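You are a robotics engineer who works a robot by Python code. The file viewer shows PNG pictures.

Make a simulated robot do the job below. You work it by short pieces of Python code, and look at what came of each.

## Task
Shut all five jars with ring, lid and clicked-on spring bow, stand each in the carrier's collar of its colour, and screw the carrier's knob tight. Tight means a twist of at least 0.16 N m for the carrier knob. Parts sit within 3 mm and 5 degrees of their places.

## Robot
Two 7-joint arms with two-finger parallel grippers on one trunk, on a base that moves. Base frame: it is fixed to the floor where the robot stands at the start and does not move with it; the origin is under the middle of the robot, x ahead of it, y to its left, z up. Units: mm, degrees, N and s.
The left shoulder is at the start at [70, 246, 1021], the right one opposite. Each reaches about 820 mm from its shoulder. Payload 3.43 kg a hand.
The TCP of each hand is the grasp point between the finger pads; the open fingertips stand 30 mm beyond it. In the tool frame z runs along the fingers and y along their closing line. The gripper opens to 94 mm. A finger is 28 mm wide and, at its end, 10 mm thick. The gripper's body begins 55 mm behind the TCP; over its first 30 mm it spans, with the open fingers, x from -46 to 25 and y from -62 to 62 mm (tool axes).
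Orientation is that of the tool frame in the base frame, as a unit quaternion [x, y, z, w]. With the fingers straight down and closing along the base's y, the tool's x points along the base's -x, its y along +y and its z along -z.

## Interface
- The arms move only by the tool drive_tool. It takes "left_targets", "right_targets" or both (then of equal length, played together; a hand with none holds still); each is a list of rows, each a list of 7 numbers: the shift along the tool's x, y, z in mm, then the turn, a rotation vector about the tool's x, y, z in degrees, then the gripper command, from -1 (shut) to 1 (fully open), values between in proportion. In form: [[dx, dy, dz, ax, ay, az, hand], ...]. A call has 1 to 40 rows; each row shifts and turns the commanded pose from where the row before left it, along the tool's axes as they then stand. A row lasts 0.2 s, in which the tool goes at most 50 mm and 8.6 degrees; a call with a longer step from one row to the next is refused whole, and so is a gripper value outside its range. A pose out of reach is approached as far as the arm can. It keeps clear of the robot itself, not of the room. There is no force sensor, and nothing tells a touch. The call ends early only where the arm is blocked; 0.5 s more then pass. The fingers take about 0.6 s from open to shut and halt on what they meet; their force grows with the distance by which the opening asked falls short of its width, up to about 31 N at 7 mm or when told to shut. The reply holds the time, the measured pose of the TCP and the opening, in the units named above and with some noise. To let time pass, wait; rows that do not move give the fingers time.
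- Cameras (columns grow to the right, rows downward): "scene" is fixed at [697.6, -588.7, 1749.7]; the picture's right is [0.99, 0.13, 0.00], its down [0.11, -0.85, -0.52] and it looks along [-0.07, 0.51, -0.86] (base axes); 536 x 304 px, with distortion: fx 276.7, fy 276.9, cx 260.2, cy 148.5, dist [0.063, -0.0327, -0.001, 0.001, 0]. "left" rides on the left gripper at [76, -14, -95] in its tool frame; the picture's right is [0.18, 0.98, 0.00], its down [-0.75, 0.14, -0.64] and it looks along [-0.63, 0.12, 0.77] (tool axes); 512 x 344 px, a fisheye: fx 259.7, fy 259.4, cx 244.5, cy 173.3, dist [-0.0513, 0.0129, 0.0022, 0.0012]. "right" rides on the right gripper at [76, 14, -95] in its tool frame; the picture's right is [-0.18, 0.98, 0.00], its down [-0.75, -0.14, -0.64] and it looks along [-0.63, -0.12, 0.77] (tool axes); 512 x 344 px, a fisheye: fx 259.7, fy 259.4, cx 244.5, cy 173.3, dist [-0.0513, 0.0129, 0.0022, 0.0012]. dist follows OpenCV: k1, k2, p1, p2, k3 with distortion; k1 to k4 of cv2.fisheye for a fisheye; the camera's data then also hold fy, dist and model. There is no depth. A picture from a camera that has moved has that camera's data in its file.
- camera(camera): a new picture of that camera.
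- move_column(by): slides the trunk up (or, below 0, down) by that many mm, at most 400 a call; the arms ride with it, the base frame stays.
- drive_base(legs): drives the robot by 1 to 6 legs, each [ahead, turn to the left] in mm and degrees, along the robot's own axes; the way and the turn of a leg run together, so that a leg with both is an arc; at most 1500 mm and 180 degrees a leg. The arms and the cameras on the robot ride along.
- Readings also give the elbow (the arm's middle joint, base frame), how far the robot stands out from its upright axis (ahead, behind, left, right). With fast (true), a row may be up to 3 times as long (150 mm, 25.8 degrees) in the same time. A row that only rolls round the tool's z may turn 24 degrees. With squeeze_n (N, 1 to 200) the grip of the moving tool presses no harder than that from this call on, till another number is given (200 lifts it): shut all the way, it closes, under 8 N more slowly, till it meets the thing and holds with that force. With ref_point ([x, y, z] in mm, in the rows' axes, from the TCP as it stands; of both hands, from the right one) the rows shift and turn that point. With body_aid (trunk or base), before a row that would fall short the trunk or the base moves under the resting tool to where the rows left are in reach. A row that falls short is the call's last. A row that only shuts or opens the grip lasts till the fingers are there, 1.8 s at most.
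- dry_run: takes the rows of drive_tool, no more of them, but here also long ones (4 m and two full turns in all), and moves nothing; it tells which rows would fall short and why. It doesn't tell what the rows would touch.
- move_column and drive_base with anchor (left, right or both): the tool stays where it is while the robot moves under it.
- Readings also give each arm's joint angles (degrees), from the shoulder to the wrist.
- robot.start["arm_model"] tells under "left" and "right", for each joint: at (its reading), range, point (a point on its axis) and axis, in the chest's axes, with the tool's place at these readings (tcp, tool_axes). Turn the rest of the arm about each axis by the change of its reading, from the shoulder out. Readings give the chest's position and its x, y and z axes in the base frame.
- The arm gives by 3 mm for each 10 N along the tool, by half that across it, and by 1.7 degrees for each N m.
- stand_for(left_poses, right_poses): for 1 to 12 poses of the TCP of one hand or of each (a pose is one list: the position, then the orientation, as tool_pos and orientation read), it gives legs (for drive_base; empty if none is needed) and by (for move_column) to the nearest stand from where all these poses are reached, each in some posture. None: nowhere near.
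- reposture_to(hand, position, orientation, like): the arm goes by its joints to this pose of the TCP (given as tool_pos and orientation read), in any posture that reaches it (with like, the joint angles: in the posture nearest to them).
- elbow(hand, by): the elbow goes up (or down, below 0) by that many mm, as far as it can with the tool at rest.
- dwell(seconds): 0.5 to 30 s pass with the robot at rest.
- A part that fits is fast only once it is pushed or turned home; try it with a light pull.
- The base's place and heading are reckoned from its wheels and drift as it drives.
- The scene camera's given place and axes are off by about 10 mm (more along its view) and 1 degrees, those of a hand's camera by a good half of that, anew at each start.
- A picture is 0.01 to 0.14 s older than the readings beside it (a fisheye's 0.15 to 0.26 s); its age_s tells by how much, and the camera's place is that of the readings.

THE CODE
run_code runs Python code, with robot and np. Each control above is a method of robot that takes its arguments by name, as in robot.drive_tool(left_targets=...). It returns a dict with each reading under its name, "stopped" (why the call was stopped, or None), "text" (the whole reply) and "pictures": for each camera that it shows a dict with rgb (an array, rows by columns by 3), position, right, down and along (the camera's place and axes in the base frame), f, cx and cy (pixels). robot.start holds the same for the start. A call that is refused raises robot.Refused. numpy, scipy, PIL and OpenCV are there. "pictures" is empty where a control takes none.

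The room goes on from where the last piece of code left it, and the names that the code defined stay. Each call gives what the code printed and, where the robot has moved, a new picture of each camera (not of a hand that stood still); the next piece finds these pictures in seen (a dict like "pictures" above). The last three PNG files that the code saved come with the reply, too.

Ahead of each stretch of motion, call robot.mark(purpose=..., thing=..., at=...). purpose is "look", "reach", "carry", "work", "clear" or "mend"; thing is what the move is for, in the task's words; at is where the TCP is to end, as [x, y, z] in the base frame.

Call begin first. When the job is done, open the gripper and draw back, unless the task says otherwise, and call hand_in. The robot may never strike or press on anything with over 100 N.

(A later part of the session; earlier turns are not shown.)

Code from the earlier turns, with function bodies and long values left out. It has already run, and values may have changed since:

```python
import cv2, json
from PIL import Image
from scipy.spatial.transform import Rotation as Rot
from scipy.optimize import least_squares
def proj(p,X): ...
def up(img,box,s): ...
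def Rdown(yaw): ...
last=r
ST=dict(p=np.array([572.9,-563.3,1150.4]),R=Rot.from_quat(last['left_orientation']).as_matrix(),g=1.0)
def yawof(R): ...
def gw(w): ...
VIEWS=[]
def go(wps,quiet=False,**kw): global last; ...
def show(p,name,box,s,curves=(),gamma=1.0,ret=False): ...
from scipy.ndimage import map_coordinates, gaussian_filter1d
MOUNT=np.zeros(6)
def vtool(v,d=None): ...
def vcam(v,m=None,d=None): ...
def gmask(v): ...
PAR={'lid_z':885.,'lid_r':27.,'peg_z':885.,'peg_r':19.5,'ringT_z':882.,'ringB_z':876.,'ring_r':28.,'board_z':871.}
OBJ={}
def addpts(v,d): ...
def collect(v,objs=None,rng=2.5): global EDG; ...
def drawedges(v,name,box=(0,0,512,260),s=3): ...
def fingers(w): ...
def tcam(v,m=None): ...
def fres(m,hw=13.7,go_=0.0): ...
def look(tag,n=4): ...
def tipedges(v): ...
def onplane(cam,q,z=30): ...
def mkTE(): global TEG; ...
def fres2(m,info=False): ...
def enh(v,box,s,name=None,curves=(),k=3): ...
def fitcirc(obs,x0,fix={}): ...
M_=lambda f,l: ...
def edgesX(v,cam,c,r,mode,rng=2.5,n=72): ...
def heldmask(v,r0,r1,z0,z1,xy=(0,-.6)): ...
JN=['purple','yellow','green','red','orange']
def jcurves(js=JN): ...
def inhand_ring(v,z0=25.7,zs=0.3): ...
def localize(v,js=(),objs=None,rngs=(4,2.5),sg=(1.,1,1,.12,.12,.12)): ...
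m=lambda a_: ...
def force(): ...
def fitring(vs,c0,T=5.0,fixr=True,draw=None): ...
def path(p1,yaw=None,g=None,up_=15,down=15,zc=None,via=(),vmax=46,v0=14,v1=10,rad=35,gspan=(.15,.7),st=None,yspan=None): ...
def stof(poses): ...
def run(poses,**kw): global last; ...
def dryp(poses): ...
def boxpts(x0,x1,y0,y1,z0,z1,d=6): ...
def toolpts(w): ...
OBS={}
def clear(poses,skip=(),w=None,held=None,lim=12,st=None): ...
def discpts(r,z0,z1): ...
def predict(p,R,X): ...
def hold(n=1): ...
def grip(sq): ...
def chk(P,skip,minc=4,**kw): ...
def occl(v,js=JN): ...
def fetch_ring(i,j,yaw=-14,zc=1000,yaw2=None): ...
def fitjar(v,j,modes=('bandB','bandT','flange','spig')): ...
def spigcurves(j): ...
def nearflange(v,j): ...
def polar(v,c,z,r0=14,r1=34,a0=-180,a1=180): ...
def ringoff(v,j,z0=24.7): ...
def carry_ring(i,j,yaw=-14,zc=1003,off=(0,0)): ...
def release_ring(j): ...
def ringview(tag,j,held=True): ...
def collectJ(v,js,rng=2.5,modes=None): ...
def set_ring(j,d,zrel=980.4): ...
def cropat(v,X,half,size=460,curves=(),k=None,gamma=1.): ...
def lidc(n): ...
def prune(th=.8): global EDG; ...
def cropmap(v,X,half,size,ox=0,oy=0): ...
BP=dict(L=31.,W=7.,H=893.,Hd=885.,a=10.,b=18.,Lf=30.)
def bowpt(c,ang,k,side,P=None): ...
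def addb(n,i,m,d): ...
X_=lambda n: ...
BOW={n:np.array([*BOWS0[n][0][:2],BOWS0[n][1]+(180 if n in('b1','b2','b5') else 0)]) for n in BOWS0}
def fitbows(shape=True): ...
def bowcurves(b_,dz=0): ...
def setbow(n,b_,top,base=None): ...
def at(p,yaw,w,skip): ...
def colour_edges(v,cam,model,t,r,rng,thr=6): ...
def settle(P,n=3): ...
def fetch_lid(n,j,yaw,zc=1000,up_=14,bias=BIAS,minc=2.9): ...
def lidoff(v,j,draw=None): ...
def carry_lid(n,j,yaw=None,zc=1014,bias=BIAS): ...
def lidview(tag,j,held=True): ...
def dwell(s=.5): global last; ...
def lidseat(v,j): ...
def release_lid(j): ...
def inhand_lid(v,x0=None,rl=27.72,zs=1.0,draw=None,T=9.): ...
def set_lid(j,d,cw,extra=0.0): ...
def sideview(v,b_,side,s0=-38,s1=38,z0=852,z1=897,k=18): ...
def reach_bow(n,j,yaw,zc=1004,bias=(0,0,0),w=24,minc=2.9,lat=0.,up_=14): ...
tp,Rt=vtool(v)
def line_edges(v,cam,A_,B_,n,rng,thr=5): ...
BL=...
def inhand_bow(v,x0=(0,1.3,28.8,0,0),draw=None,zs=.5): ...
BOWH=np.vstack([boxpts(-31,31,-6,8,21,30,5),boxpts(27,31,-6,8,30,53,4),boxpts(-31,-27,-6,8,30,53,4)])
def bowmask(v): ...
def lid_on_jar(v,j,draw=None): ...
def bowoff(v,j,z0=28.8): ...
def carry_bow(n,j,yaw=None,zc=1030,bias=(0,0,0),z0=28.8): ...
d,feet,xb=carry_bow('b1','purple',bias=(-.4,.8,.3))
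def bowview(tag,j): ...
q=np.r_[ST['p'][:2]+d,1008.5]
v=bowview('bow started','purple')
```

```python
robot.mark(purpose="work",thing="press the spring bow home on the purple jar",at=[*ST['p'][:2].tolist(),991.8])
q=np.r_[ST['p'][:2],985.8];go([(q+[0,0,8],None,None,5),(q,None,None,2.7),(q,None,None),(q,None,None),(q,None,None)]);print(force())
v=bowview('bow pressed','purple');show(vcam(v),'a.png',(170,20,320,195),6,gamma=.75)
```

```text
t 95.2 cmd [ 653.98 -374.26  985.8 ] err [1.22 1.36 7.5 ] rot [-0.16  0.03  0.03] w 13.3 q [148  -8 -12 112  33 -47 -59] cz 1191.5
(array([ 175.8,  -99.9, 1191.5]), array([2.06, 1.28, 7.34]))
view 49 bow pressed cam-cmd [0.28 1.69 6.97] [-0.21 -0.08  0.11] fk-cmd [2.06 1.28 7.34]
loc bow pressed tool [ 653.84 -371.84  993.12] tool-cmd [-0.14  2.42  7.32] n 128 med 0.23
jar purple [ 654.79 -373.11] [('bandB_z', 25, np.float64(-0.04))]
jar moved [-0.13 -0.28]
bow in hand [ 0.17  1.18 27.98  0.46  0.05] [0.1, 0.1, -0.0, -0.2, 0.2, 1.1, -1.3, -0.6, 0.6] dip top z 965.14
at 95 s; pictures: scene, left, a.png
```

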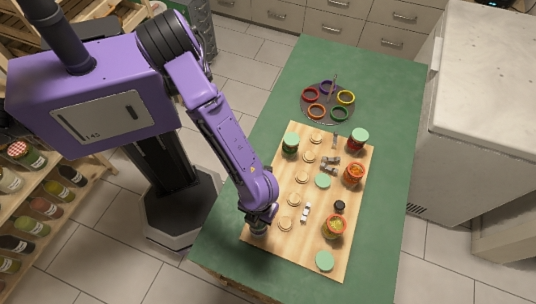

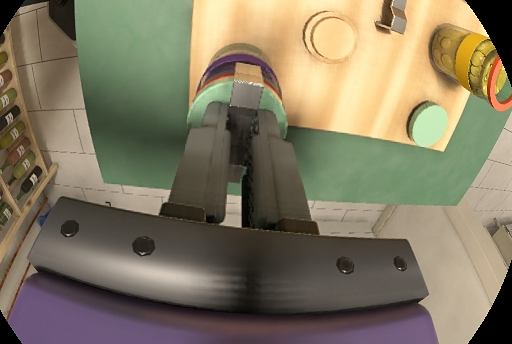

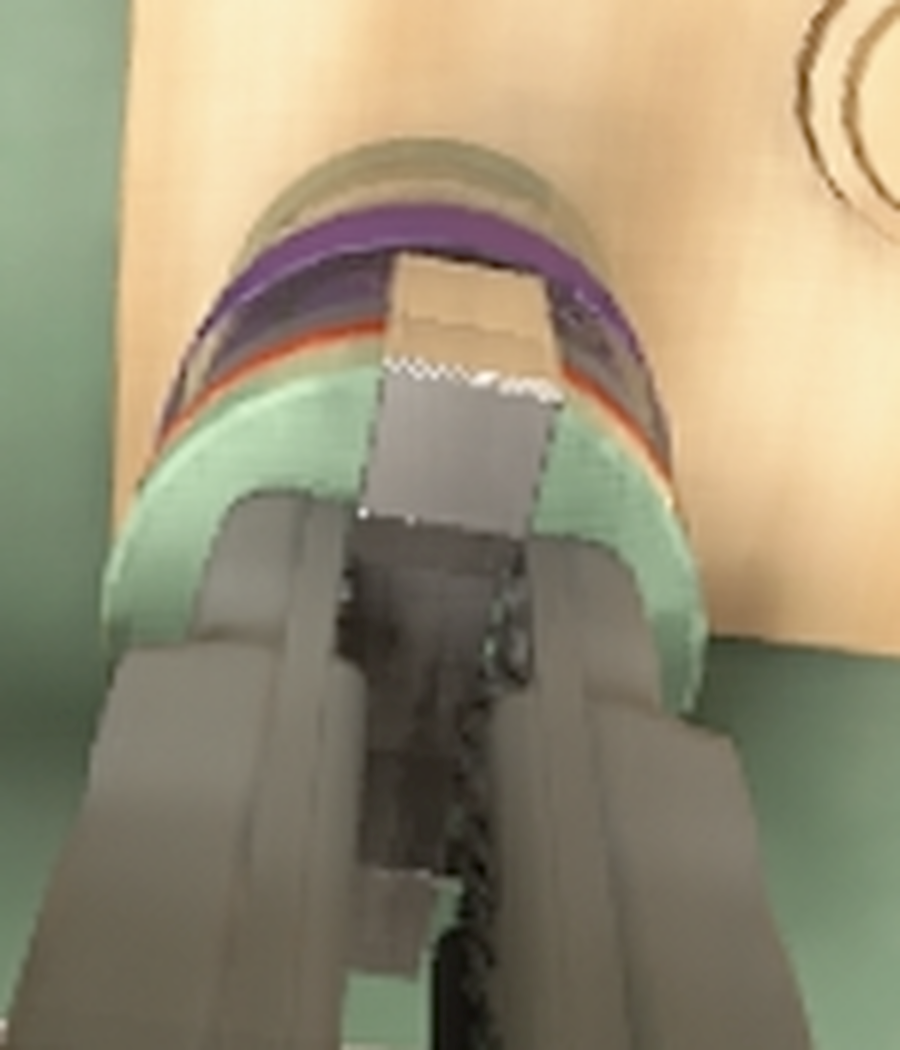

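```python
robot.mark(purpose="work",thing="light pull on the purple jar's spring bow",at=[*ST['p'][:2].tolist(),997.5])
vp=VIEWS[-1]
q=np.r_[ST['p'][:2],997.5];go([(q,None,None,4),(q,None,None),(q,None,None),(q,None,None)]);print(force())
v=bowview('bow pulled','purple')
Image.fromarray(np.hstack([up(w['rgb'],(170,20,320,195),5) for w in(vp,v)])).save('a.png')
```

```text
t 96.5 cmd [ 653.98 -374.26  997.5 ] err [ 1.02 -0.84 -0.4 ] rot [0.19 0.13 0.03] w 13.3 q [149  -8 -12 112  33 -48 -58] cz 1192.1
(array([ 176.2, -102.9, 1192.1]), array([ 0.82, -1.83,  0.54]))
view 50 bow pulled cam-cmd [1.64 0.07 0.52] [0.09 0.21 0.22] fk-cmd [ 0.82 -1.83  0.54]
loc bow pulled tool [ 654.05 -372.78  997.61] tool-cmd [0.07 1.48 0.11] n 130 med 0.22
jar purple [ 653.99 -374.6 ] [('bandB_z', 25, np.float64(0.0))]
jar moved [-0.8  -1.49]
bow in hand [ 0.17  1.17 27.98  0.5   0.04] [0.1, 0.1, -0.0, -0.2, 0.3, 1.0, -1.3, -0.6, 0.7] dip top z 969.62
at 97 s; pictures: scene, left, a.png
```

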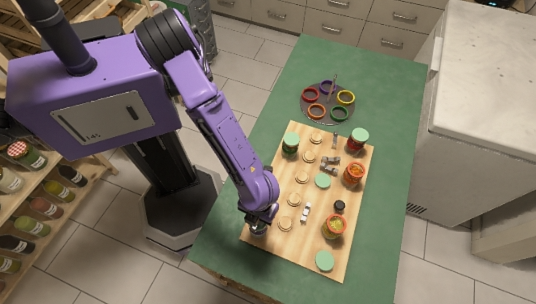

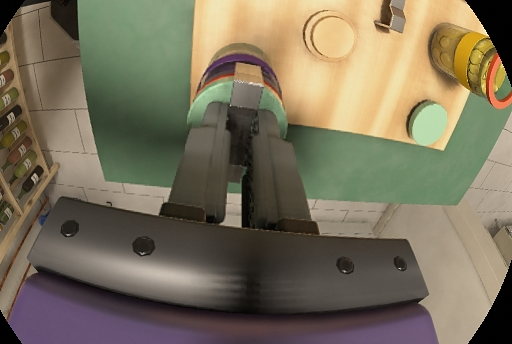

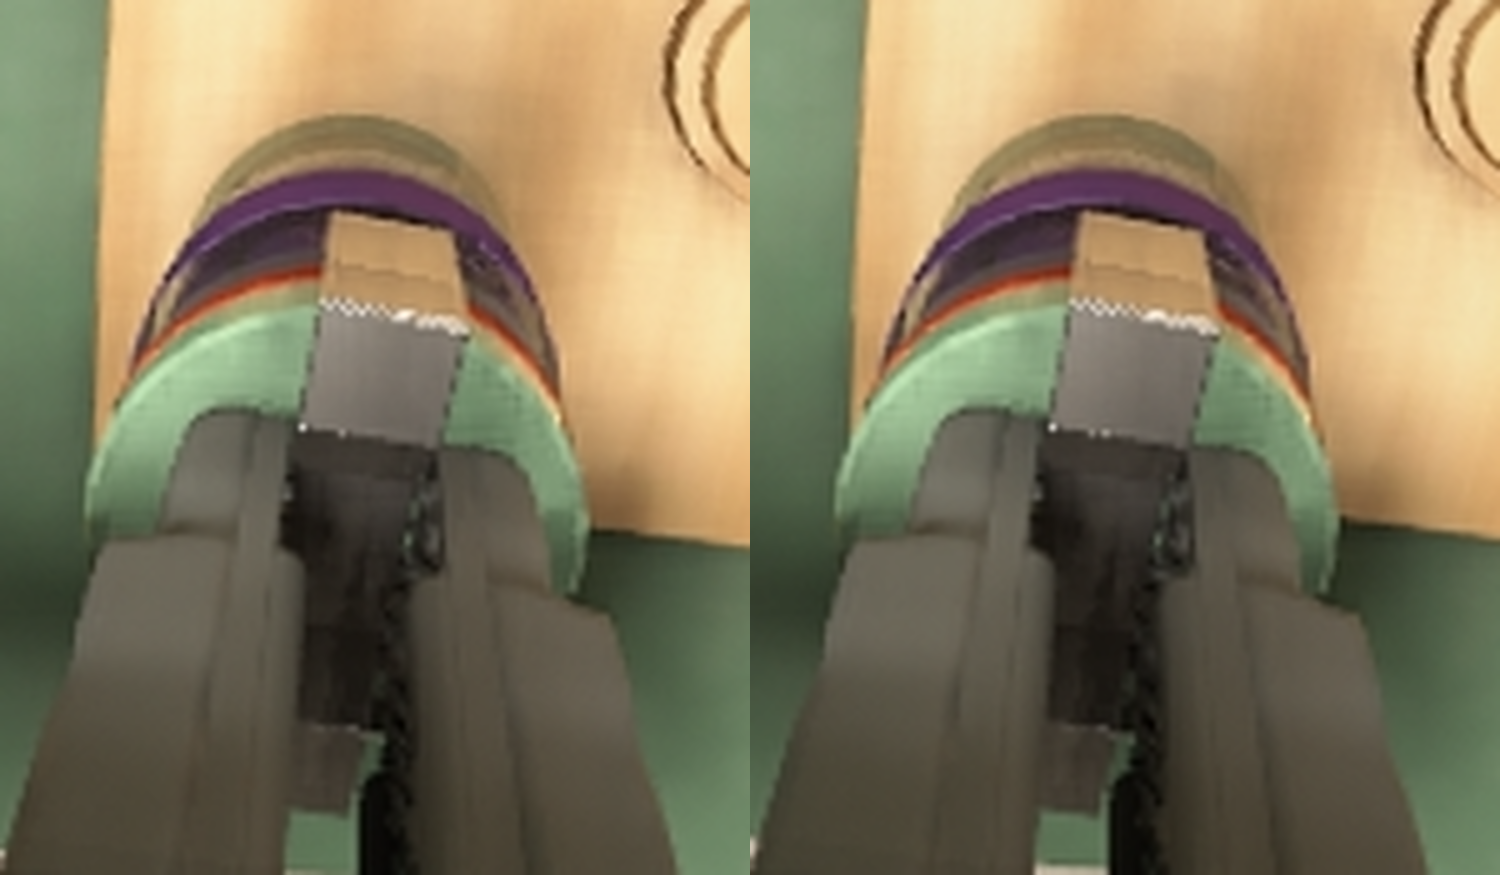

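```python
def release_bow(j,zc):
    q=np.r_[ST['p'][:2],zc];robot.mark(purpose="clear",thing="spring bow on the %s jar"%j,at=q.tolist())
    go([(q,None,None,2.5),(q,None,None),(q,None,gw(26)),(q,None,None),(q,None,None)])
    v=look('shut '+j,4);bowmask(v);occl(v);tp,Rt=localize(v,[k for k in JN if k!=j]);fitjar(v,j,('bandB',))
    x,r=inhand_bow(v,zs=1.5);c_=tp+Rt@x[:3];JB[j]=np.r_[c_[:2],yawof(ST['R'])];print('bow',c_,'off jar',c_[:2]-OBJ['J'+j],'tilt',x[3:5],r)
    OBS[j]=(*OBJ['J'+j],28.2,962.5);setbow('B'+j,JB[j],973);show(vcam(v),'c.png',(170,20,320,195),4,gamma=.75)
JB={}
release_bow('purple',993.0)
fetch_lid('E','yellow',-104,zc=1016,up_=20,bias=np.array([-1.,1,.3]))
d,cw=carry_lid('E','yellow',bias=np.array([0,1,.3]))
```

```text
t 98.0 cmd [ 653.98 -374.26  993.  ] err [0.52 0.56 0.1 ] rot [ 0.12  0.23 -0.13] w 26.1 q [148  -9 -12 112  35 -47 -59] cz 1192.1
view 51 shut purple cam-cmd [-0.23  0.23  0.54] [ 0.16  0.19 -0.01] fk-cmd [ 0.32 -1.37  1.09]
loc shut purple tool [ 653.59 -372.84  993.39] tool-cmd [-0.4   1.42  0.39] n 128 med 0.23
jar purple [ 654.12 -373.72] [('bandB_z', 24, np.float64(0.0))]
bow [ 654.59 -372.76  965.32] off jar [0.47 0.96] tilt [ 0.01 -0.01] [0.1, 0.1, -0.0, -0.2, 0.3, 1.1, -1.3, -0.5, 0.6]
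rows 10 clear {('purple', 'finger'): (9.7, [656.0, -375.0, 1002.0]), ('Bpurple', 'finger'): (3.9, [656.0, -375.0, 1002.0])} every row is in reach
t 100.7 cmd [ 861.58 -442.53  899.3 ] yaw -104.0 err [ 0.32 -0.07  0.6 ] [ 0.02  0.16 -0.54] w 65.5 q [104  12 -18  45  37 -71 -49] chest [175.9, -101.8, 1191.8] fk [ 0.02 -0.    1.8 ]
t 102.2 cmd [ 861.58 -442.53  899.3 ] yaw -104.0 err [ 0.72 -0.37  0.6 ] [ 0.02  0.16 -0.54] w 54.6 q [104  12 -18  45  37 -71 -48] chest [176.1, -101.8, 1191.8] fk [ 0.53 -0.56  2.2 ]
view 52 lidE gripped cam-cmd [ 0.09 -0.61  1.2 ] [ 0.01  0.13 -0.25] fk-cmd [ 0.53 -0.56  2.2 ]
loc lidE gripped tool [ 861.42 -442.2   901.1 ] tool-cmd [-0.16  0.33  1.8 ] n 21 med 0.15
expected in tool [ 0.45 -0.91 24.74] in hand (array([ 0.14,  0.77, 23.17, -0.48, -0.74]), 0.27, 71)
rows 7 clear {} every row is in reach
t 104.2 cmd [ 878.83 -351.86  998.2 ] yaw -104.0 err [ 0.17 -1.44  1.5 ] [ 0.02  0.16 -0.54] w 54.5 q [128  15 -26  69  33 -69 -58] chest [176.3, -101.9, 1192.1] fk [-0.01 -1.1   2.16]
view 53 lid over yellow cam-cmd [ 0.55 -1.43  1.9 ] [ 0.09  0.2  -0.31] fk-cmd [-0.01 -1.1   2.16]
loc lid over yellow tool [ 876.55 -353.21 1000.96] tool-cmd [-2.28 -1.35  2.76] n 102 med 0.34
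jar yellow [ 878.48 -351.27] [('bandB_z', 23, np.float64(0.0))]
in hand (array([ 0.63,  1.27, 22.4 ,  1.4 , -0.13]), 0.12, 77) disc bottom [ 877.84 -352.89  969.55] correction [0.65 1.62]
at 104 s; pictures: scene, left, c.png, b.png, a.png
```

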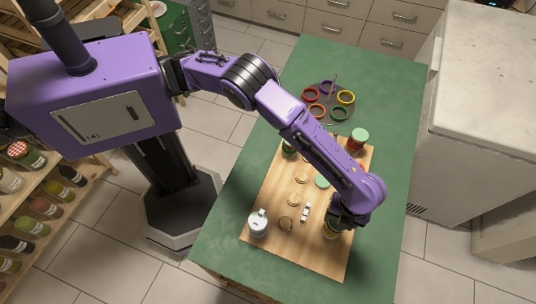

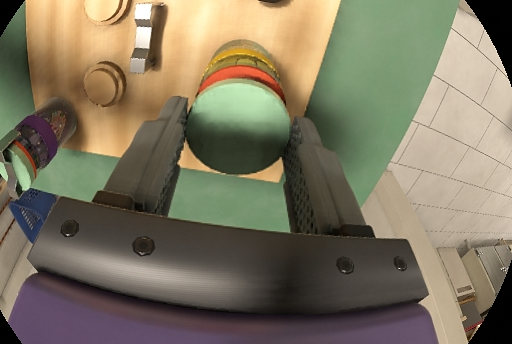

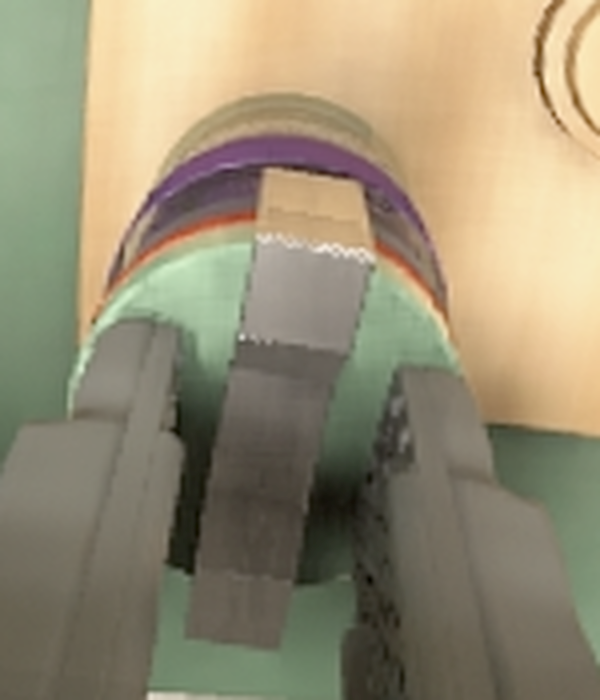

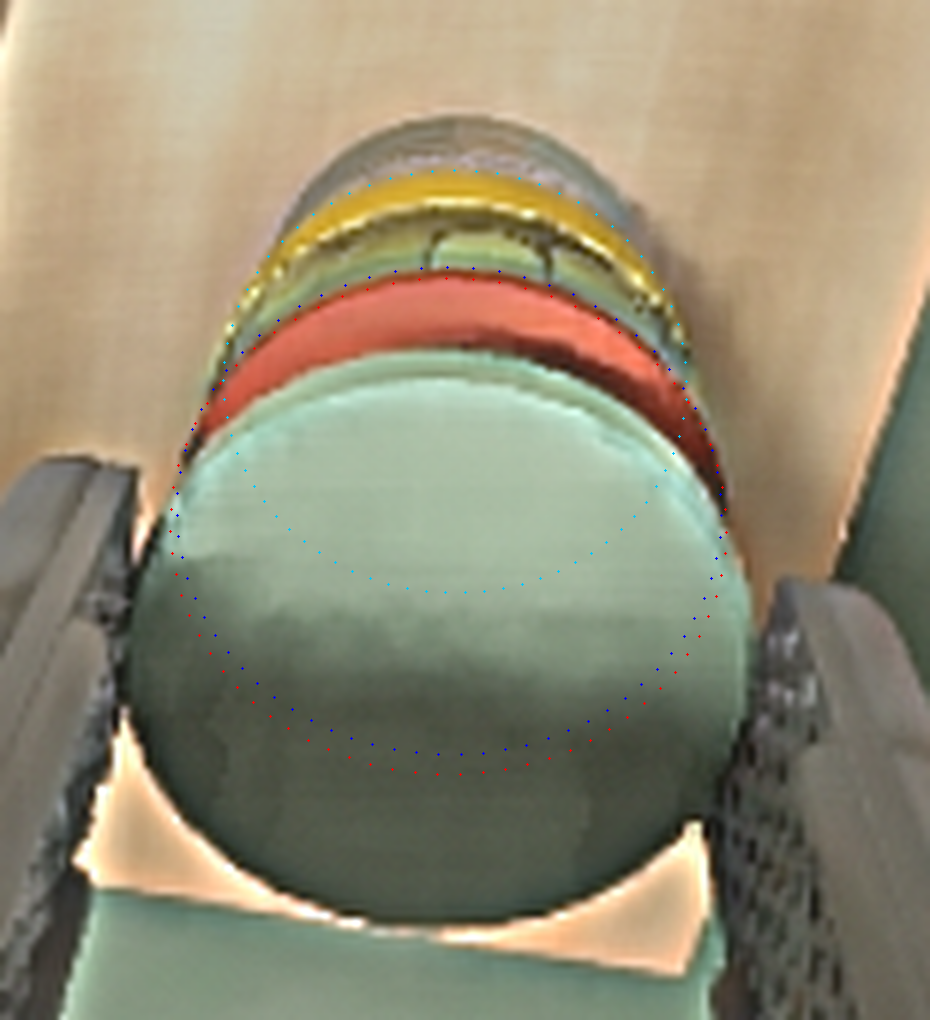

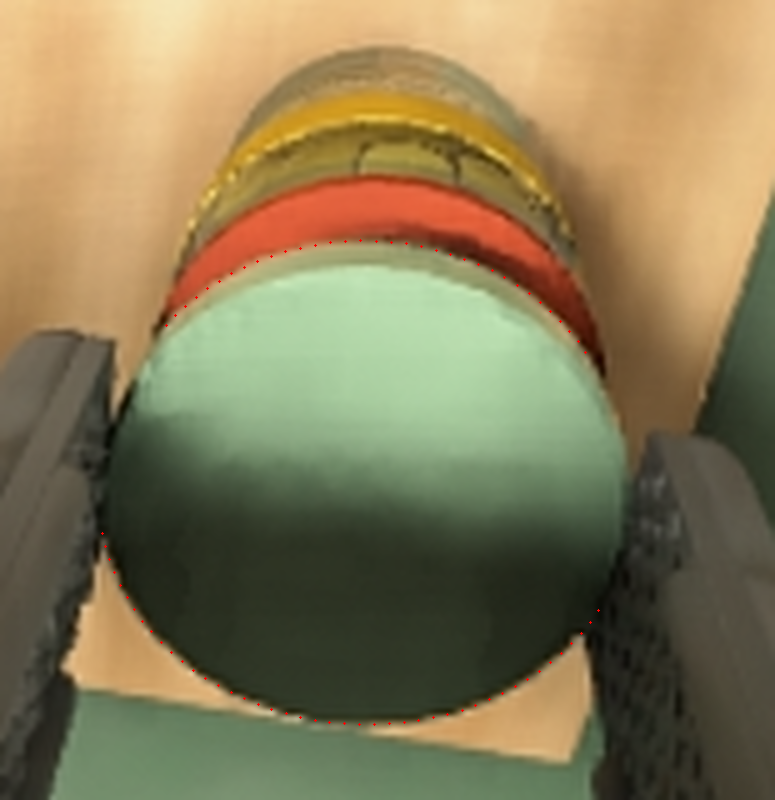

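```python
res_=set_lid('yellow',np.array([.7,1.9]),cw,-1.2)
assert res_ is not None and abs(res_[0][2]-961.7)<1.8
Image.open('a.png').save('b.png')
v=reach_bow('b2','yellow',BOW['b2'][2]-180,zc=1010,up_=22,bias=(-1.5,.6,1.0))
print(inhand_bow(v))
```

```text
t 105.8 cmd [ 879.53 -349.96  983.15] err [ 0.07 -0.04  1.35] rot [ 0.02  0.16 -0.54] w 54.4 q [126  15 -25  69  32 -67 -59] cz 1192.1
view 54 lid down yellow cam-cmd [-0.09 -1.33  2.81] [-0.03  0.16 -0.3 ] fk-cmd [ 0.33 -0.95  2.92]
loc lid down yellow tool [ 877.27 -350.74  984.5 ] tool-cmd [-2.26 -0.77  1.35] n 126 med 0.34
in hand (array([ 0.44,  1.19, 22.77,  0.92, -0.3 ]), 0.13, 77) disc bottom [ 878.48 -350.58  952.73] correction [ 0.   -0.69]
t 106.7 cmd [ 879.53 -349.96  983.15] err [0.17 0.06 1.15] rot [ 0.02  0.16 -0.54] w 65.6 q [126  15 -25  69  32 -67 -59] cz 1192.1
view 55 lidded yellow cam-cmd [ 0.02 -1.22  2.7 ] [-0.02  0.17 -0.29] fk-cmd [-0.12 -1.22  2.57]
loc lidded yellow tool [ 877.47 -350.48  984.16] tool-cmd [-2.06 -0.52  1.01] n 128 med 0.36
lid top [ 878.02 -353.73  959.27] off [-0.47 -2.46] tilt [4.88 0.15] (0.16, 78)
Traceback (most recent call last):
  File "code69", line 3, in <module>
    assert res_ is not None and abs(res_[0][2]-961.7)<1.8
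           ^^^^^^^^^^^^^^^^^^^^^^^^^^^^^^^^^^^^^^^^^^^^^^
AssertionError
at 107 s; pictures: scene, left, a.png
```

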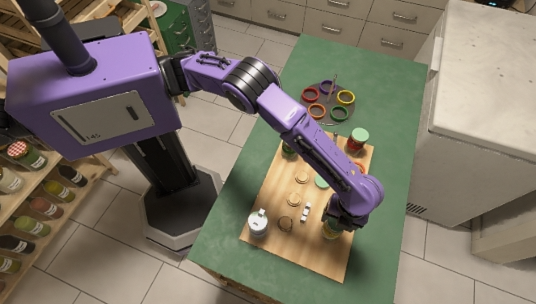

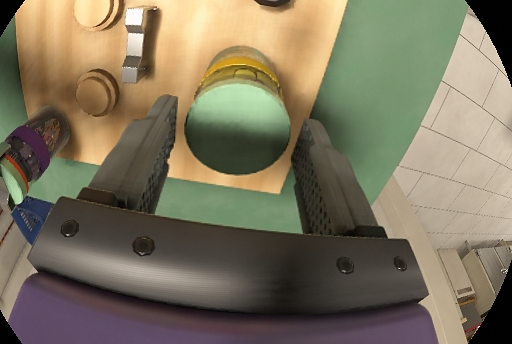

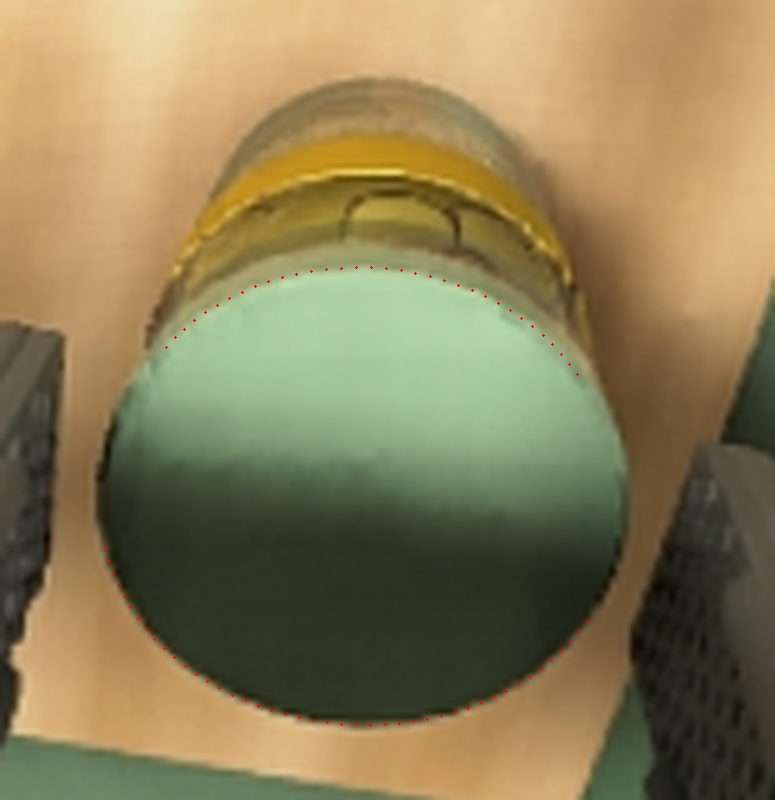

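```python
v=VIEWS[-1];tp,Rt=vtool(v);x=inhand_lid(v,[0.4,1.2,22.8,0,0],T=0.);print(x,tp+Rt@x[0][:3],OBJ['Jyellow'])
assert np.abs(x[0][3:5]).max()<2
OBS['yellow']=(*OBJ['Jyellow'],28.2,962.5)
v=reach_bow('b2','yellow',BOW['b2'][2]-180,zc=1010,up_=22,bias=(-1.8,.3,0.8))
print(inhand_bow(v))
```

```text
(array([ 0.65,  1.08, 22.72,  0.19,  0.06]), 0.11, 76) [ 878.64 -350.11  961.44] [ 878.48 -351.27]
rows 7 clear {('yellow', 'finger'): (4.5, [879.0, -349.0, 993.0]), ('yellow', 'body'): (3.9, [800.0, -305.0, 911.0])} every row is in reach
t 108.7 cmd [ 799.97 -305.14  911.4 ] yaw -105.5 err [ 0.33 -0.06  0.8 ] [ 0.2   0.3  -0.14] w 25.7 q [131  12 -24  95  28 -43 -72] chest [176.6, -102.1, 1191.1] fk [ 1.16 -0.6   0.03]
view 56 b2 astride cam-cmd [0.79 0.73 1.03] [0.13 0.05 0.08] fk-cmd [ 1.16 -0.6   0.03]
loc b2 astride tool [ 798.19 -304.46  914.19] tool-cmd [-1.78  0.67  2.79] n 71 med 0.34
bow dip top in tool [-0.43  1.23 31.12]
(array([-0.03,  1.37, 30.21, -0.12,  0.09]), [0.1, 0.7, -0.1, -0.3, 1.1, -0.4, 0.3, -0.5, 0.5])
at 109 s; pictures: scene, left, a.png
```

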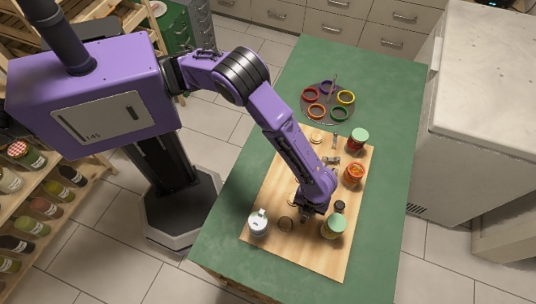

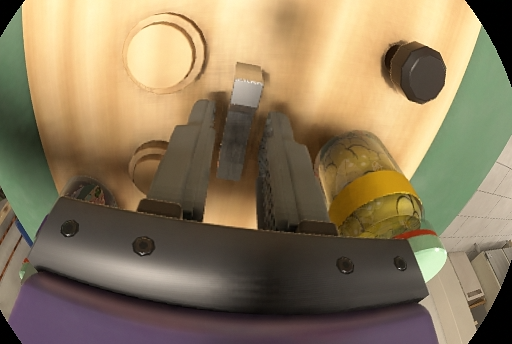

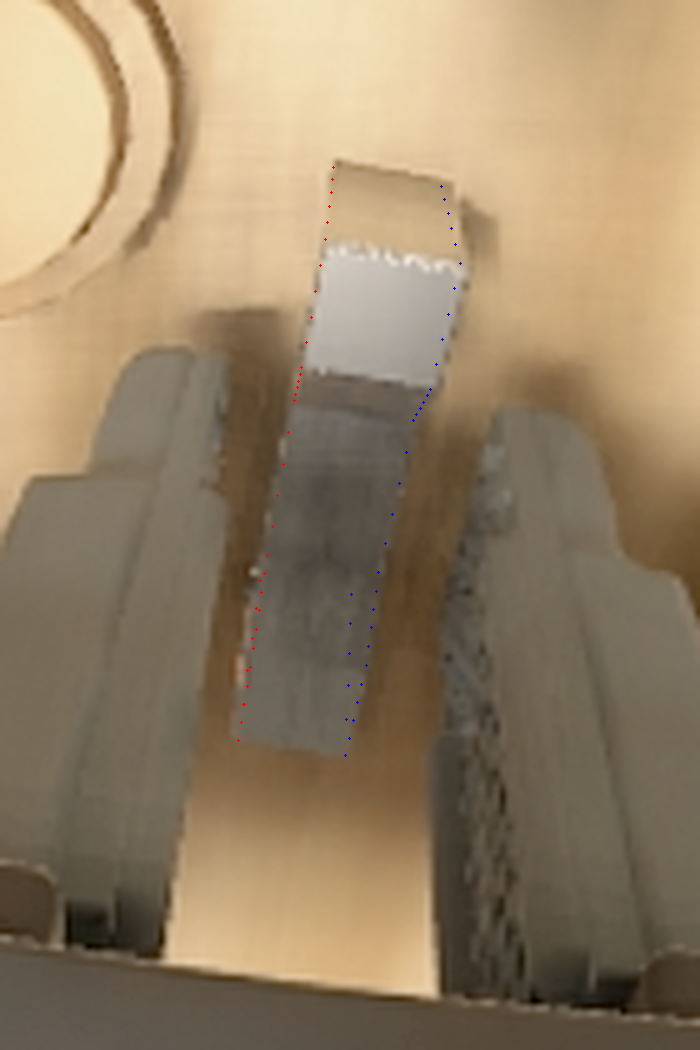

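```python
def grip_bow(n,dz,dy=0.,dx=0.):
    q=ST['p']+ST['R']@[dx,dy,dz];go([(q,None,gw(20))]);grip(200)
    v=look(n+' gripped',3);v['held']='bow';x,r=inhand_bow(v,zs=1.5);print('in hand',x,r);assert 11.5<last['left_grip_width']<15;return x
xb=grip_bow('b2',.9)
assert 27.3<xb[2]<29.8
d,feet,xb=carry_bow('b2','yellow',bias=(-2.1,-.3,1.2),z0=xb[2])
```

```text
t 109.2 cmd [ 799.97 -305.14  910.5 ] err [ 0.43 -0.16  1.5 ] rot [ 0.2   0.3  -0.14] w 19.6 q [131  12 -24  95  28 -43 -72] cz 1191.1
t 110.2 cmd [ 799.97 -305.14  910.5 ] yaw -105.5 err [ 0.63 -0.06  1.2 ] [ 0.18  0.14 -0.14] w 13.2 q [131  12 -24  95  28 -42 -72] chest [176.2, -101.9, 1191.1] fk [ 0.22 -1.22  0.62]
view 57 b2 gripped cam-cmd [ 0.07 -0.48  1.88] [ 0.17  0.09 -0.04] fk-cmd [ 0.22 -1.22  0.62]
in hand [-0.05  1.18 27.99 -0.05  0.3 ] [0.0, 0.5, 0.0, 0.0, -0.1, 0.3, -0.2, -0.8, 0.4]
rows 7 clear {('yellow', 'held'): (2.3, [879.0, -351.0, 1018.0])} every row is in reach
Traceback (most recent call last):
  File "code71", line 7, in <module>
    d,feet,xb=carry_bow('b2','yellow',bias=(-2.1,-.3,1.2),z0=xb[2])
              ~~~~~~~~~^^^^^^^^^^^^^^^^^^^^^^^^^^^^^^^^^^^^^^^^^^^^
  File "code64", line 44, in carry_bow
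    P=path(tgt,yaw,None,up_=50,down=9,zc=zc,rad=30,v1=7,yspan=(100,-9));chk(P,[],w=13.3,held=BOWH,minc=2.5);run(settle(P,3))
                                                                        ~~~^^^^^^^^^^^^^^^^^^^^^^^^^^^^^^^^
  File "code36", line 7, in chk
    assert d=='every row is in reach' and all(v[0]>=minc for v in c_.values())
           ^^^^^^^^^^^^^^^^^^^^^^^^^^^^^^^^^^^^^^^^^^^^^^^^^^^^^^^^^^^^^^^^^^^
AssertionError
at 110 s; pictures: scene, left
```

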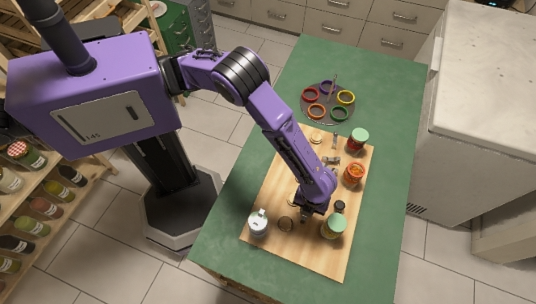

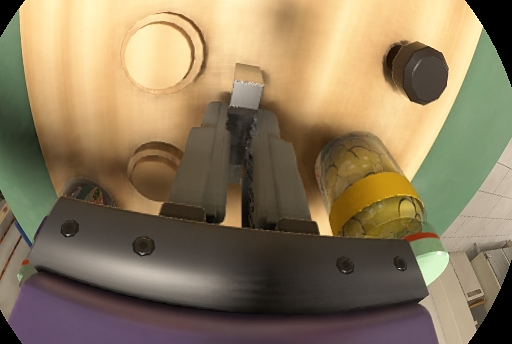

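```python
d,feet,xb=carry_bow('b2','yellow',bias=(-2.1,-.3,.4),z0=28.2)
```

```text
rows 7 clear {('yellow', 'held'): (3.1, [879.0, -351.0, 1019.0])} every row is in reach
t 112.3 cmd [ 879.33 -350.62 1018.6 ] yaw -105.5 err [-0.63  0.22  1.9 ] [ 0.18  0.14 -0.14] w 13.1 q [130  15 -26  69  32 -71 -58] chest [176.3, -101.9, 1190.7] fk [-0.39 -1.73  0.53]
view 58 bow over yellow cam-cmd [-2.   -1.1   1.24] [0.12 0.   0.  ] fk-cmd [-0.39 -1.73  0.53]
loc bow over yellow tool [ 876.77 -350.67 1020.  ] tool-cmd [-2.56 -0.05  1.4 ] n 111 med 0.35
jar yellow [ 878.48 -351.06] [('bandB_z', 22, np.float64(-0.03))]
lid [ 878.9  -350.06  961.61] off jar [0.41 1.  ] 23 0.09
bow in hand [ 1.44  0.92 25.84  1.89  0.4 ] [-0.1, 0.6, 0.0, 0.1, 0.2, -0.5, 0.1, -0.4, -0.2] feet centre [ 878.05 -348.56  969.78] correction [ 0.64 -2.  ] in tool [-1.75  1.15  0.  ]
at 112 s; pictures: scene, left, a.png
```

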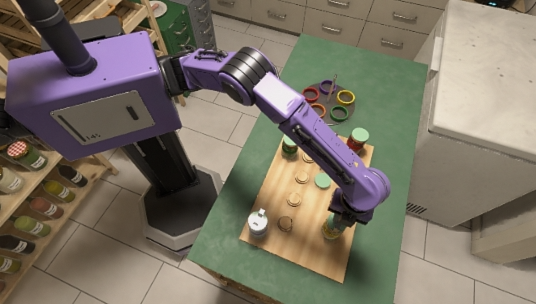

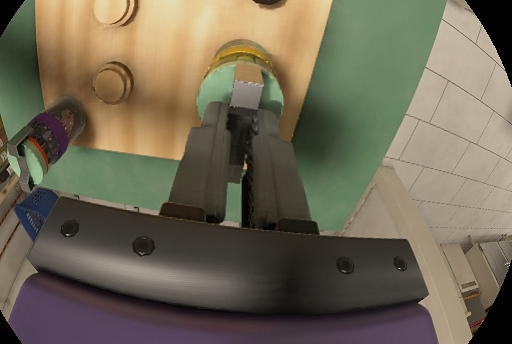

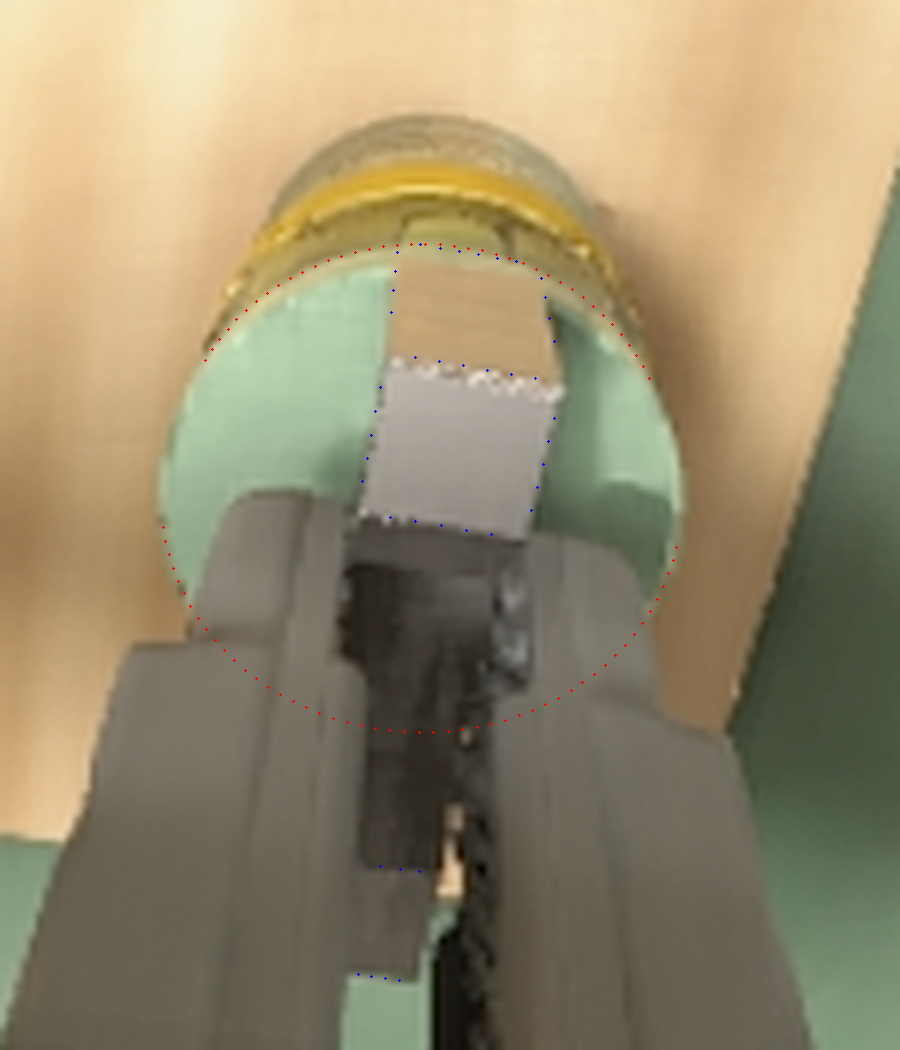

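```python
def bowoff2(v,j,x):
    tp,Rt=vtool(v);Rb=Rot.from_euler('yx',x[3:5],degrees=True).as_matrix()
    feet=tp+Rt@(x[:3]+Rb@[0,0,24.4]);c_,crv=lid_on_jar(v,j);tg=(c_[:2]+OBJ['J'+j])/2;d=tg-feet[:2]
    print('feet centre',feet,'correction',d,'in tool',ST['R'].T@np.r_[d,0])
    show(vcam(v),'a.png',(170,20,320,195),5,[crv,np.vstack([tp+(np.linspace(A_,B_,n)@Rb.T+x[:3])@Rt.T for A_,B_,n,w in BL])],gamma=.75);return d,feet
def rel_band(v,j):
    """the jar's band against the tool: its apparent place for a jar standing on the board"""
    tp,Rt=vtool(v);return Rt.T@(np.r_[OBJ['J'+j],PAR['bandB_z']]-tp)
def click_bow(j,d,feet,press=7.2):
    zb=ST['p'][2]-(feet[2]+24.4-965.1)   # commanded height at which the dip meets the lid
    q=np.r_[ST['p'][:2]+d,zb+16];go([(q+[0,0,7.5],None,None),(q,None,None,3.8),(q,None,None),(q,None,None),(q,None,None)])
    v=bowview('bow started '+j,j);tp,Rt=vtool(v);e0=tp[2]-q[2];lag=e0-(feet[2]+24.4+28.1-(q[2]+(feet[2]+24.4-965.1)-16));print('height against plan',lag.round(2))
    if lag>2.2:show(vcam(v),'a.png',(170,20,320,195),6,gamma=.75);print('feet blocked');return False
    robot.mark(purpose="work",thing="press the spring bow home on the %s jar"%j,at=[q[0],q[1],zb])
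    q=np.r_[q[:2],zb-press];go([(q+[0,0,9],None,None,5),(q,None,None,3),(q,None,None),(q,None,None),(q,None,None)])
    vp=bowview('bow pressed '+j,j);zp=vtool(vp)[0][2];jo=OBJ['J'+j].copy()
    robot.mark(purpose="work",thing="light pull on the %s jar's spring bow"%j,at=[q[0],q[1],zb+4])
    q=np.r_[q[:2],zb+4];go([(q,None,None,4),(q,None,None),(q,None,None),(q,None,None)])
    v=bowview('bow pulled '+j,j);OBJ['J'+j]=jo;print('hand rose by',(vtool(v)[0][2]-zp).round(2))
    g=lambda w:cv2.GaussianBlur(w['rgb'][45:105,195:285].astype(np.float32)[...,1],(0,0),.7)
    def edge_row(w):
        G=w['rgb'][70:105,208:226].astype(float)[...,1].mean(1);gr=gaussian_filter1d(G,1,order=1);k=np.argmax(gr[1:-1])+1;return 70+k+.5*(gr[k-1]-gr[k+1])/(gr[k-1]-2*gr[k]+gr[k+1])
    print('lid edge row pressed/pulled',edge_row(vp).round(2),edge_row(v).round(2))
    Image.fromarray(np.hstack([up(w['rgb'],(170,20,320,195),5) for w in(vp,v)])).save('b.png');return zb
xb=np.array([-0.05,1.18,28.0,0,.2]);d,feet=bowoff2(VIEWS[-1],'yellow',xb)
zb=click_bow('yellow',d,feet)
```

```text
lid [ 878.9  -350.06  961.61] off jar [0.41 1.  ] 23 0.09
feet centre [ 877.76 -350.87  967.6 ] correction [0.93 0.3 ] in tool [0.54 0.81 0.  ]
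t 113.6 cmd [ 880.26 -350.32 1007.7 ] err [-0.86 -1.48 -0.7 ] rot [ 0.27  0.21 -0.14] w 13.1 q [129  15 -25  69  32 -70 -59] cz 1190.7
view 59 bow started yellow cam-cmd [ 0.08 -1.82  0.4 ] [ 0.16  0.16 -0.1 ] fk-cmd [ 0.19 -1.57 -0.26]
loc bow started yellow tool [ 877.96 -351.32 1007.67] tool-cmd [-2.3  -1.   -0.03] n 97 med 0.33
jar yellow [ 878.12 -351.16] [('bandB_z', 24, np.float64(-0.05))]
jar moved [-0.37 -0.1 ]
bow in hand [-0.19  1.25 28.3   0.01  0.38] [0.0, 0.2, 0.0, -0.1, 0.2, 0.1, -0.1, -1.3, 0.6] dip top z 979.36
height against plan -1.53
t 115.8 cmd [ 880.26 -350.32  984.5 ] err [-0.76 -0.68  9.4 ] rot [ 0.14 -0.18 -0.14] w 13.2 q [127  16 -25  69  31 -68 -60] cz 1191.9
view 60 bow pressed yellow cam-cmd [-0.64 -1.29  8.88] [-0.01 -0.25 -0.17] fk-cmd [-0.13  0.14  8.69]
loc bow pressed yellow tool [ 877.56 -350.43  992.78] tool-cmd [-2.7  -0.12  8.28] n 106 med 0.32
jar yellow [ 878.77 -351.16] [('bandB_z', 22, np.float64(-0.0))]
jar moved [ 0.66 -0.  ]
bow in hand [-0.21  1.25 28.36  0.02  0.27] [-0.3, 0.4, 0.1, -0.0, 0.3, -0.4, 0.3, -1.0, 0.5] dip top z 964.43
t 117.2 cmd [ 880.26 -350.32  995.7 ] err [-0.06 -0.78 -1.1 ] rot [0.27 0.21 0.02] w 13.2 q [127  16 -25  69  31 -68 -59] cz 1191.9
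view 61 bow pulled yellow cam-cmd [-0.14 -0.63 -0.77] [ 0.21  0.1  -0.11] fk-cmd [ 1.03 -1.17 -0.21]
loc bow pulled yellow tool [ 878.34 -350.35  994.22] tool-cmd [-1.92 -0.03 -1.48] n 102 med 0.34
jar yellow [ 878.92 -351.  ] [('bandB_z', 24, np.float64(-0.0))]
jar moved [0.15 0.16]
bow in hand [-0.23  1.22 28.38 -0.01  0.21] [0.0, 0.4, 0.0, -0.0, 0.2, -0.1, 0.2, -1.0, 0.6] dip top z 965.83
hand rose by 1.43
lid edge row pressed/pulled 79.75 79.75
at 117 s; pictures: scene, left, a.png, b.png
```

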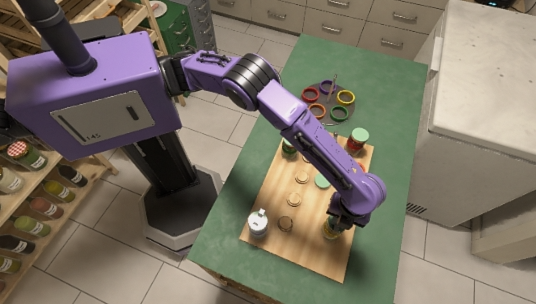

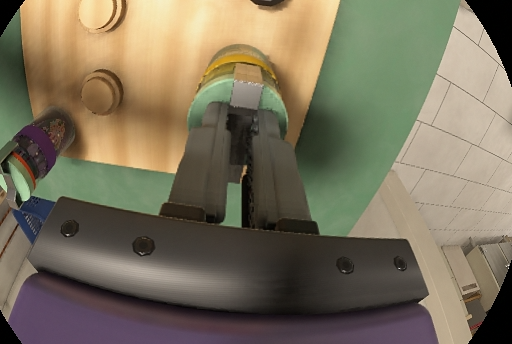

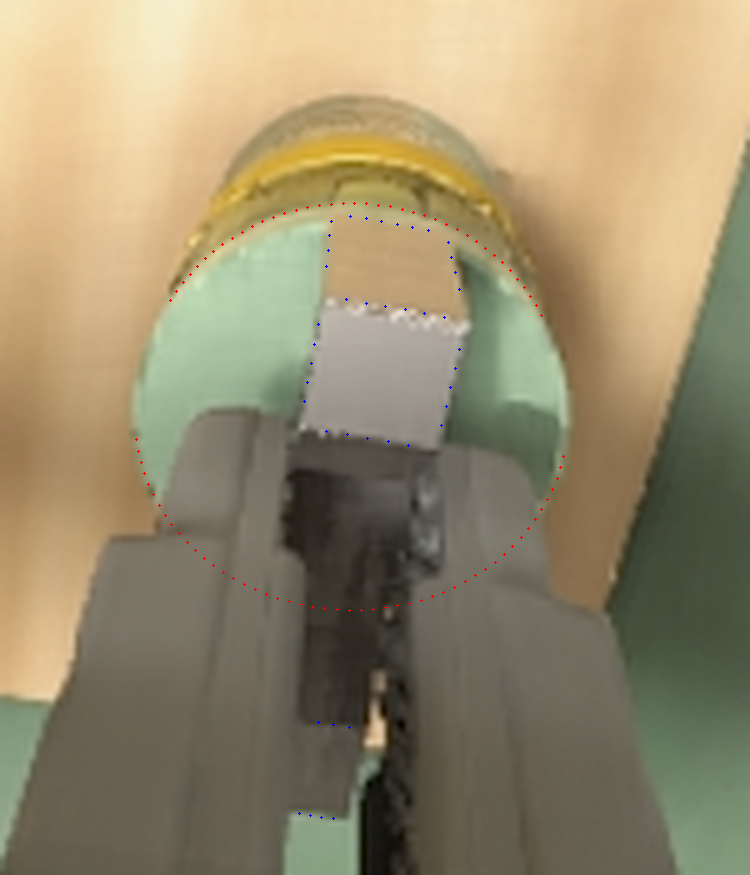

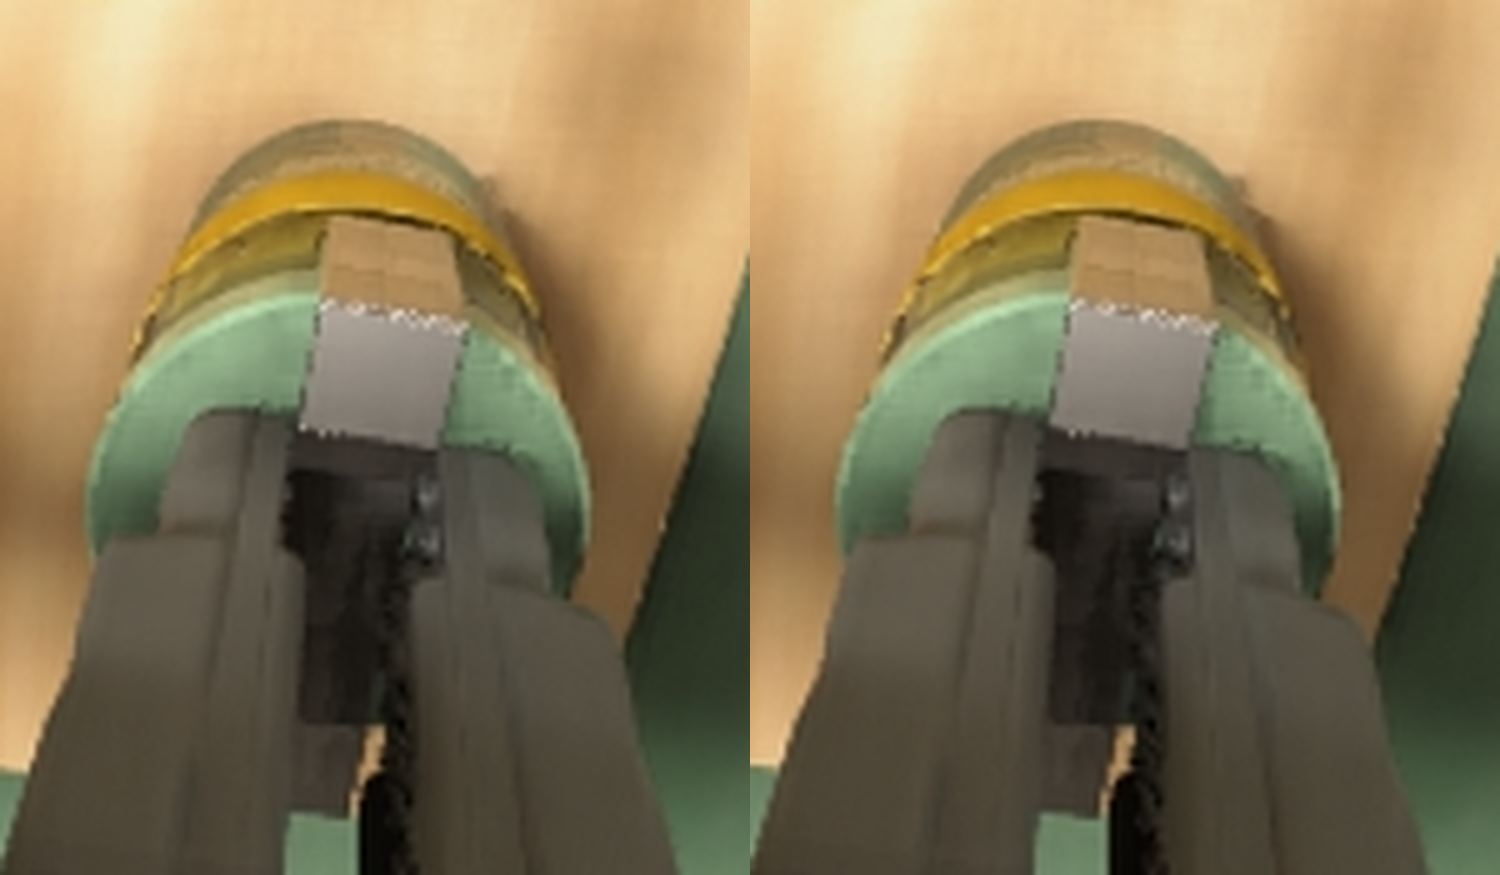

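```python
def edge_row(w):
    G=w['rgb'][70:105,208:226].astype(float)[...,1].mean(1);gr=gaussian_filter1d(G,1,order=1);k=np.argmax(gr[1:-1])+1;return 70+k+.5*(gr[k-1]-gr[k+1])/(gr[k-1]-2*gr[k]+gr[k+1])
vp=VIEWS[60];jo=OBJ['Jyellow'].copy();q=ST['p']+[0,0,3];go([(q,None,None),(q,None,None),(q,None,None),(q,None,None)])
v=bowview('bow pulled yellow 2','yellow');OBJ['Jyellow']=jo;print(vtool(v)[0][2]-vtool(vp)[0][2],edge_row(vp),edge_row(v))
if abs(edge_row(vp)-edge_row(v))<.3:release_bow('yellow',992.9)
# clearances at the two close-set bows
for n in('b3','b4'):
    sk=[k for k in OBS if k.startswith(n)]
    for lat in(0,-1.5,1.5):
        R=Rdown(BOW[n][2]);p_=np.r_[BOW[n][:2],911.7]+R@[0,lat,0];s=dict(p=p_,R=R,g=gw(21));print(n,lat,{k:x[0] for k,x in clear([(p_,R,gw(21))],sk,st=s,lim=15).items()})
```

```text
t 118.3 cmd [ 880.26 -350.32  998.7 ] err [ 1.84 -0.78 -0.3 ] rot [0.27 0.21 0.02] w 13.2 q [128  16 -25  69  31 -69 -59] cz 1191.9
view 62 bow pulled yellow 2 cam-cmd [-0.55 -0.92 -1.01] [ 0.1   0.18 -0.1 ] fk-cmd [ 1.14 -0.99 -0.67]
loc bow pulled yellow 2 tool [ 877.67 -350.71  997.87] tool-cmd [-2.59 -0.4  -0.83] n 103 med 0.28
jar yellow [ 878.73 -352.24] [('bandB_z', 23, np.float64(-0.04))]
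jar moved [-0.05 -1.08]
bow in hand [-0.24  1.25 28.4  -0.04  0.24] [-0.0, 0.2, 0.1, -0.0, 0.3, -0.4, 0.3, -1.0, 0.5] dip top z 969.47
5.083892959639343 79.74998439587426 79.7875062407639
t 120.0 cmd [ 880.26 -350.32  992.9 ] err [ 0.14 -1.58  0.6 ] rot [ 0.27  0.21 -0.14] w 26.1 q [127  16 -25  69  31 -68 -59] cz 1191.5
view 63 shut yellow cam-cmd [ 0.46 -2.88  0.75] [ 0.19  0.06 -0.02] fk-cmd [ 1.33 -0.09  0.17]
loc shut yellow tool [ 878.7  -350.93  993.02] tool-cmd [-1.56 -0.61  0.12] n 101 med 0.33
jar yellow [ 878.72 -351.22] [('bandB_z', 23, np.float64(0.01))]
bow [ 878.84 -350.83  964.78] off jar [0.12 0.4 ] tilt [-0.18  0.01] [-0.2, 0.2, -0.1, -0.1, 0.4, -0.4, 0.3, -0.7, 0.6]
b3 0 {('lidD', 'finger'): 5.3, ('b4', 'finger'): 2.2, ('orange', 'body'): 13.6}
b3 -1.5 {('lidD', 'finger'): 5.2, ('b4', 'finger'): 3.5, ('orange', 'body'): 13.6}
b3 1.5 {('lidD', 'finger'): 5.8, ('b4', 'finger'): 1.0, ('orange', 'body'): 13.6}
b4 0 {('b3', 'finger'): 2.6, ('red', 'body'): 13.9, ('orange', 'body'): 13.2}
b4 -1.5 {('b3', 'finger'): 1.3, ('red', 'body'): 13.9, ('orange', 'body'): 13.2}
b4 1.5 {('b3', 'finger'): 4.1, ('red', 'body'): 13.9, ('orange', 'body'): 13.2}
at 120 s; pictures: scene, left, c.png
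```

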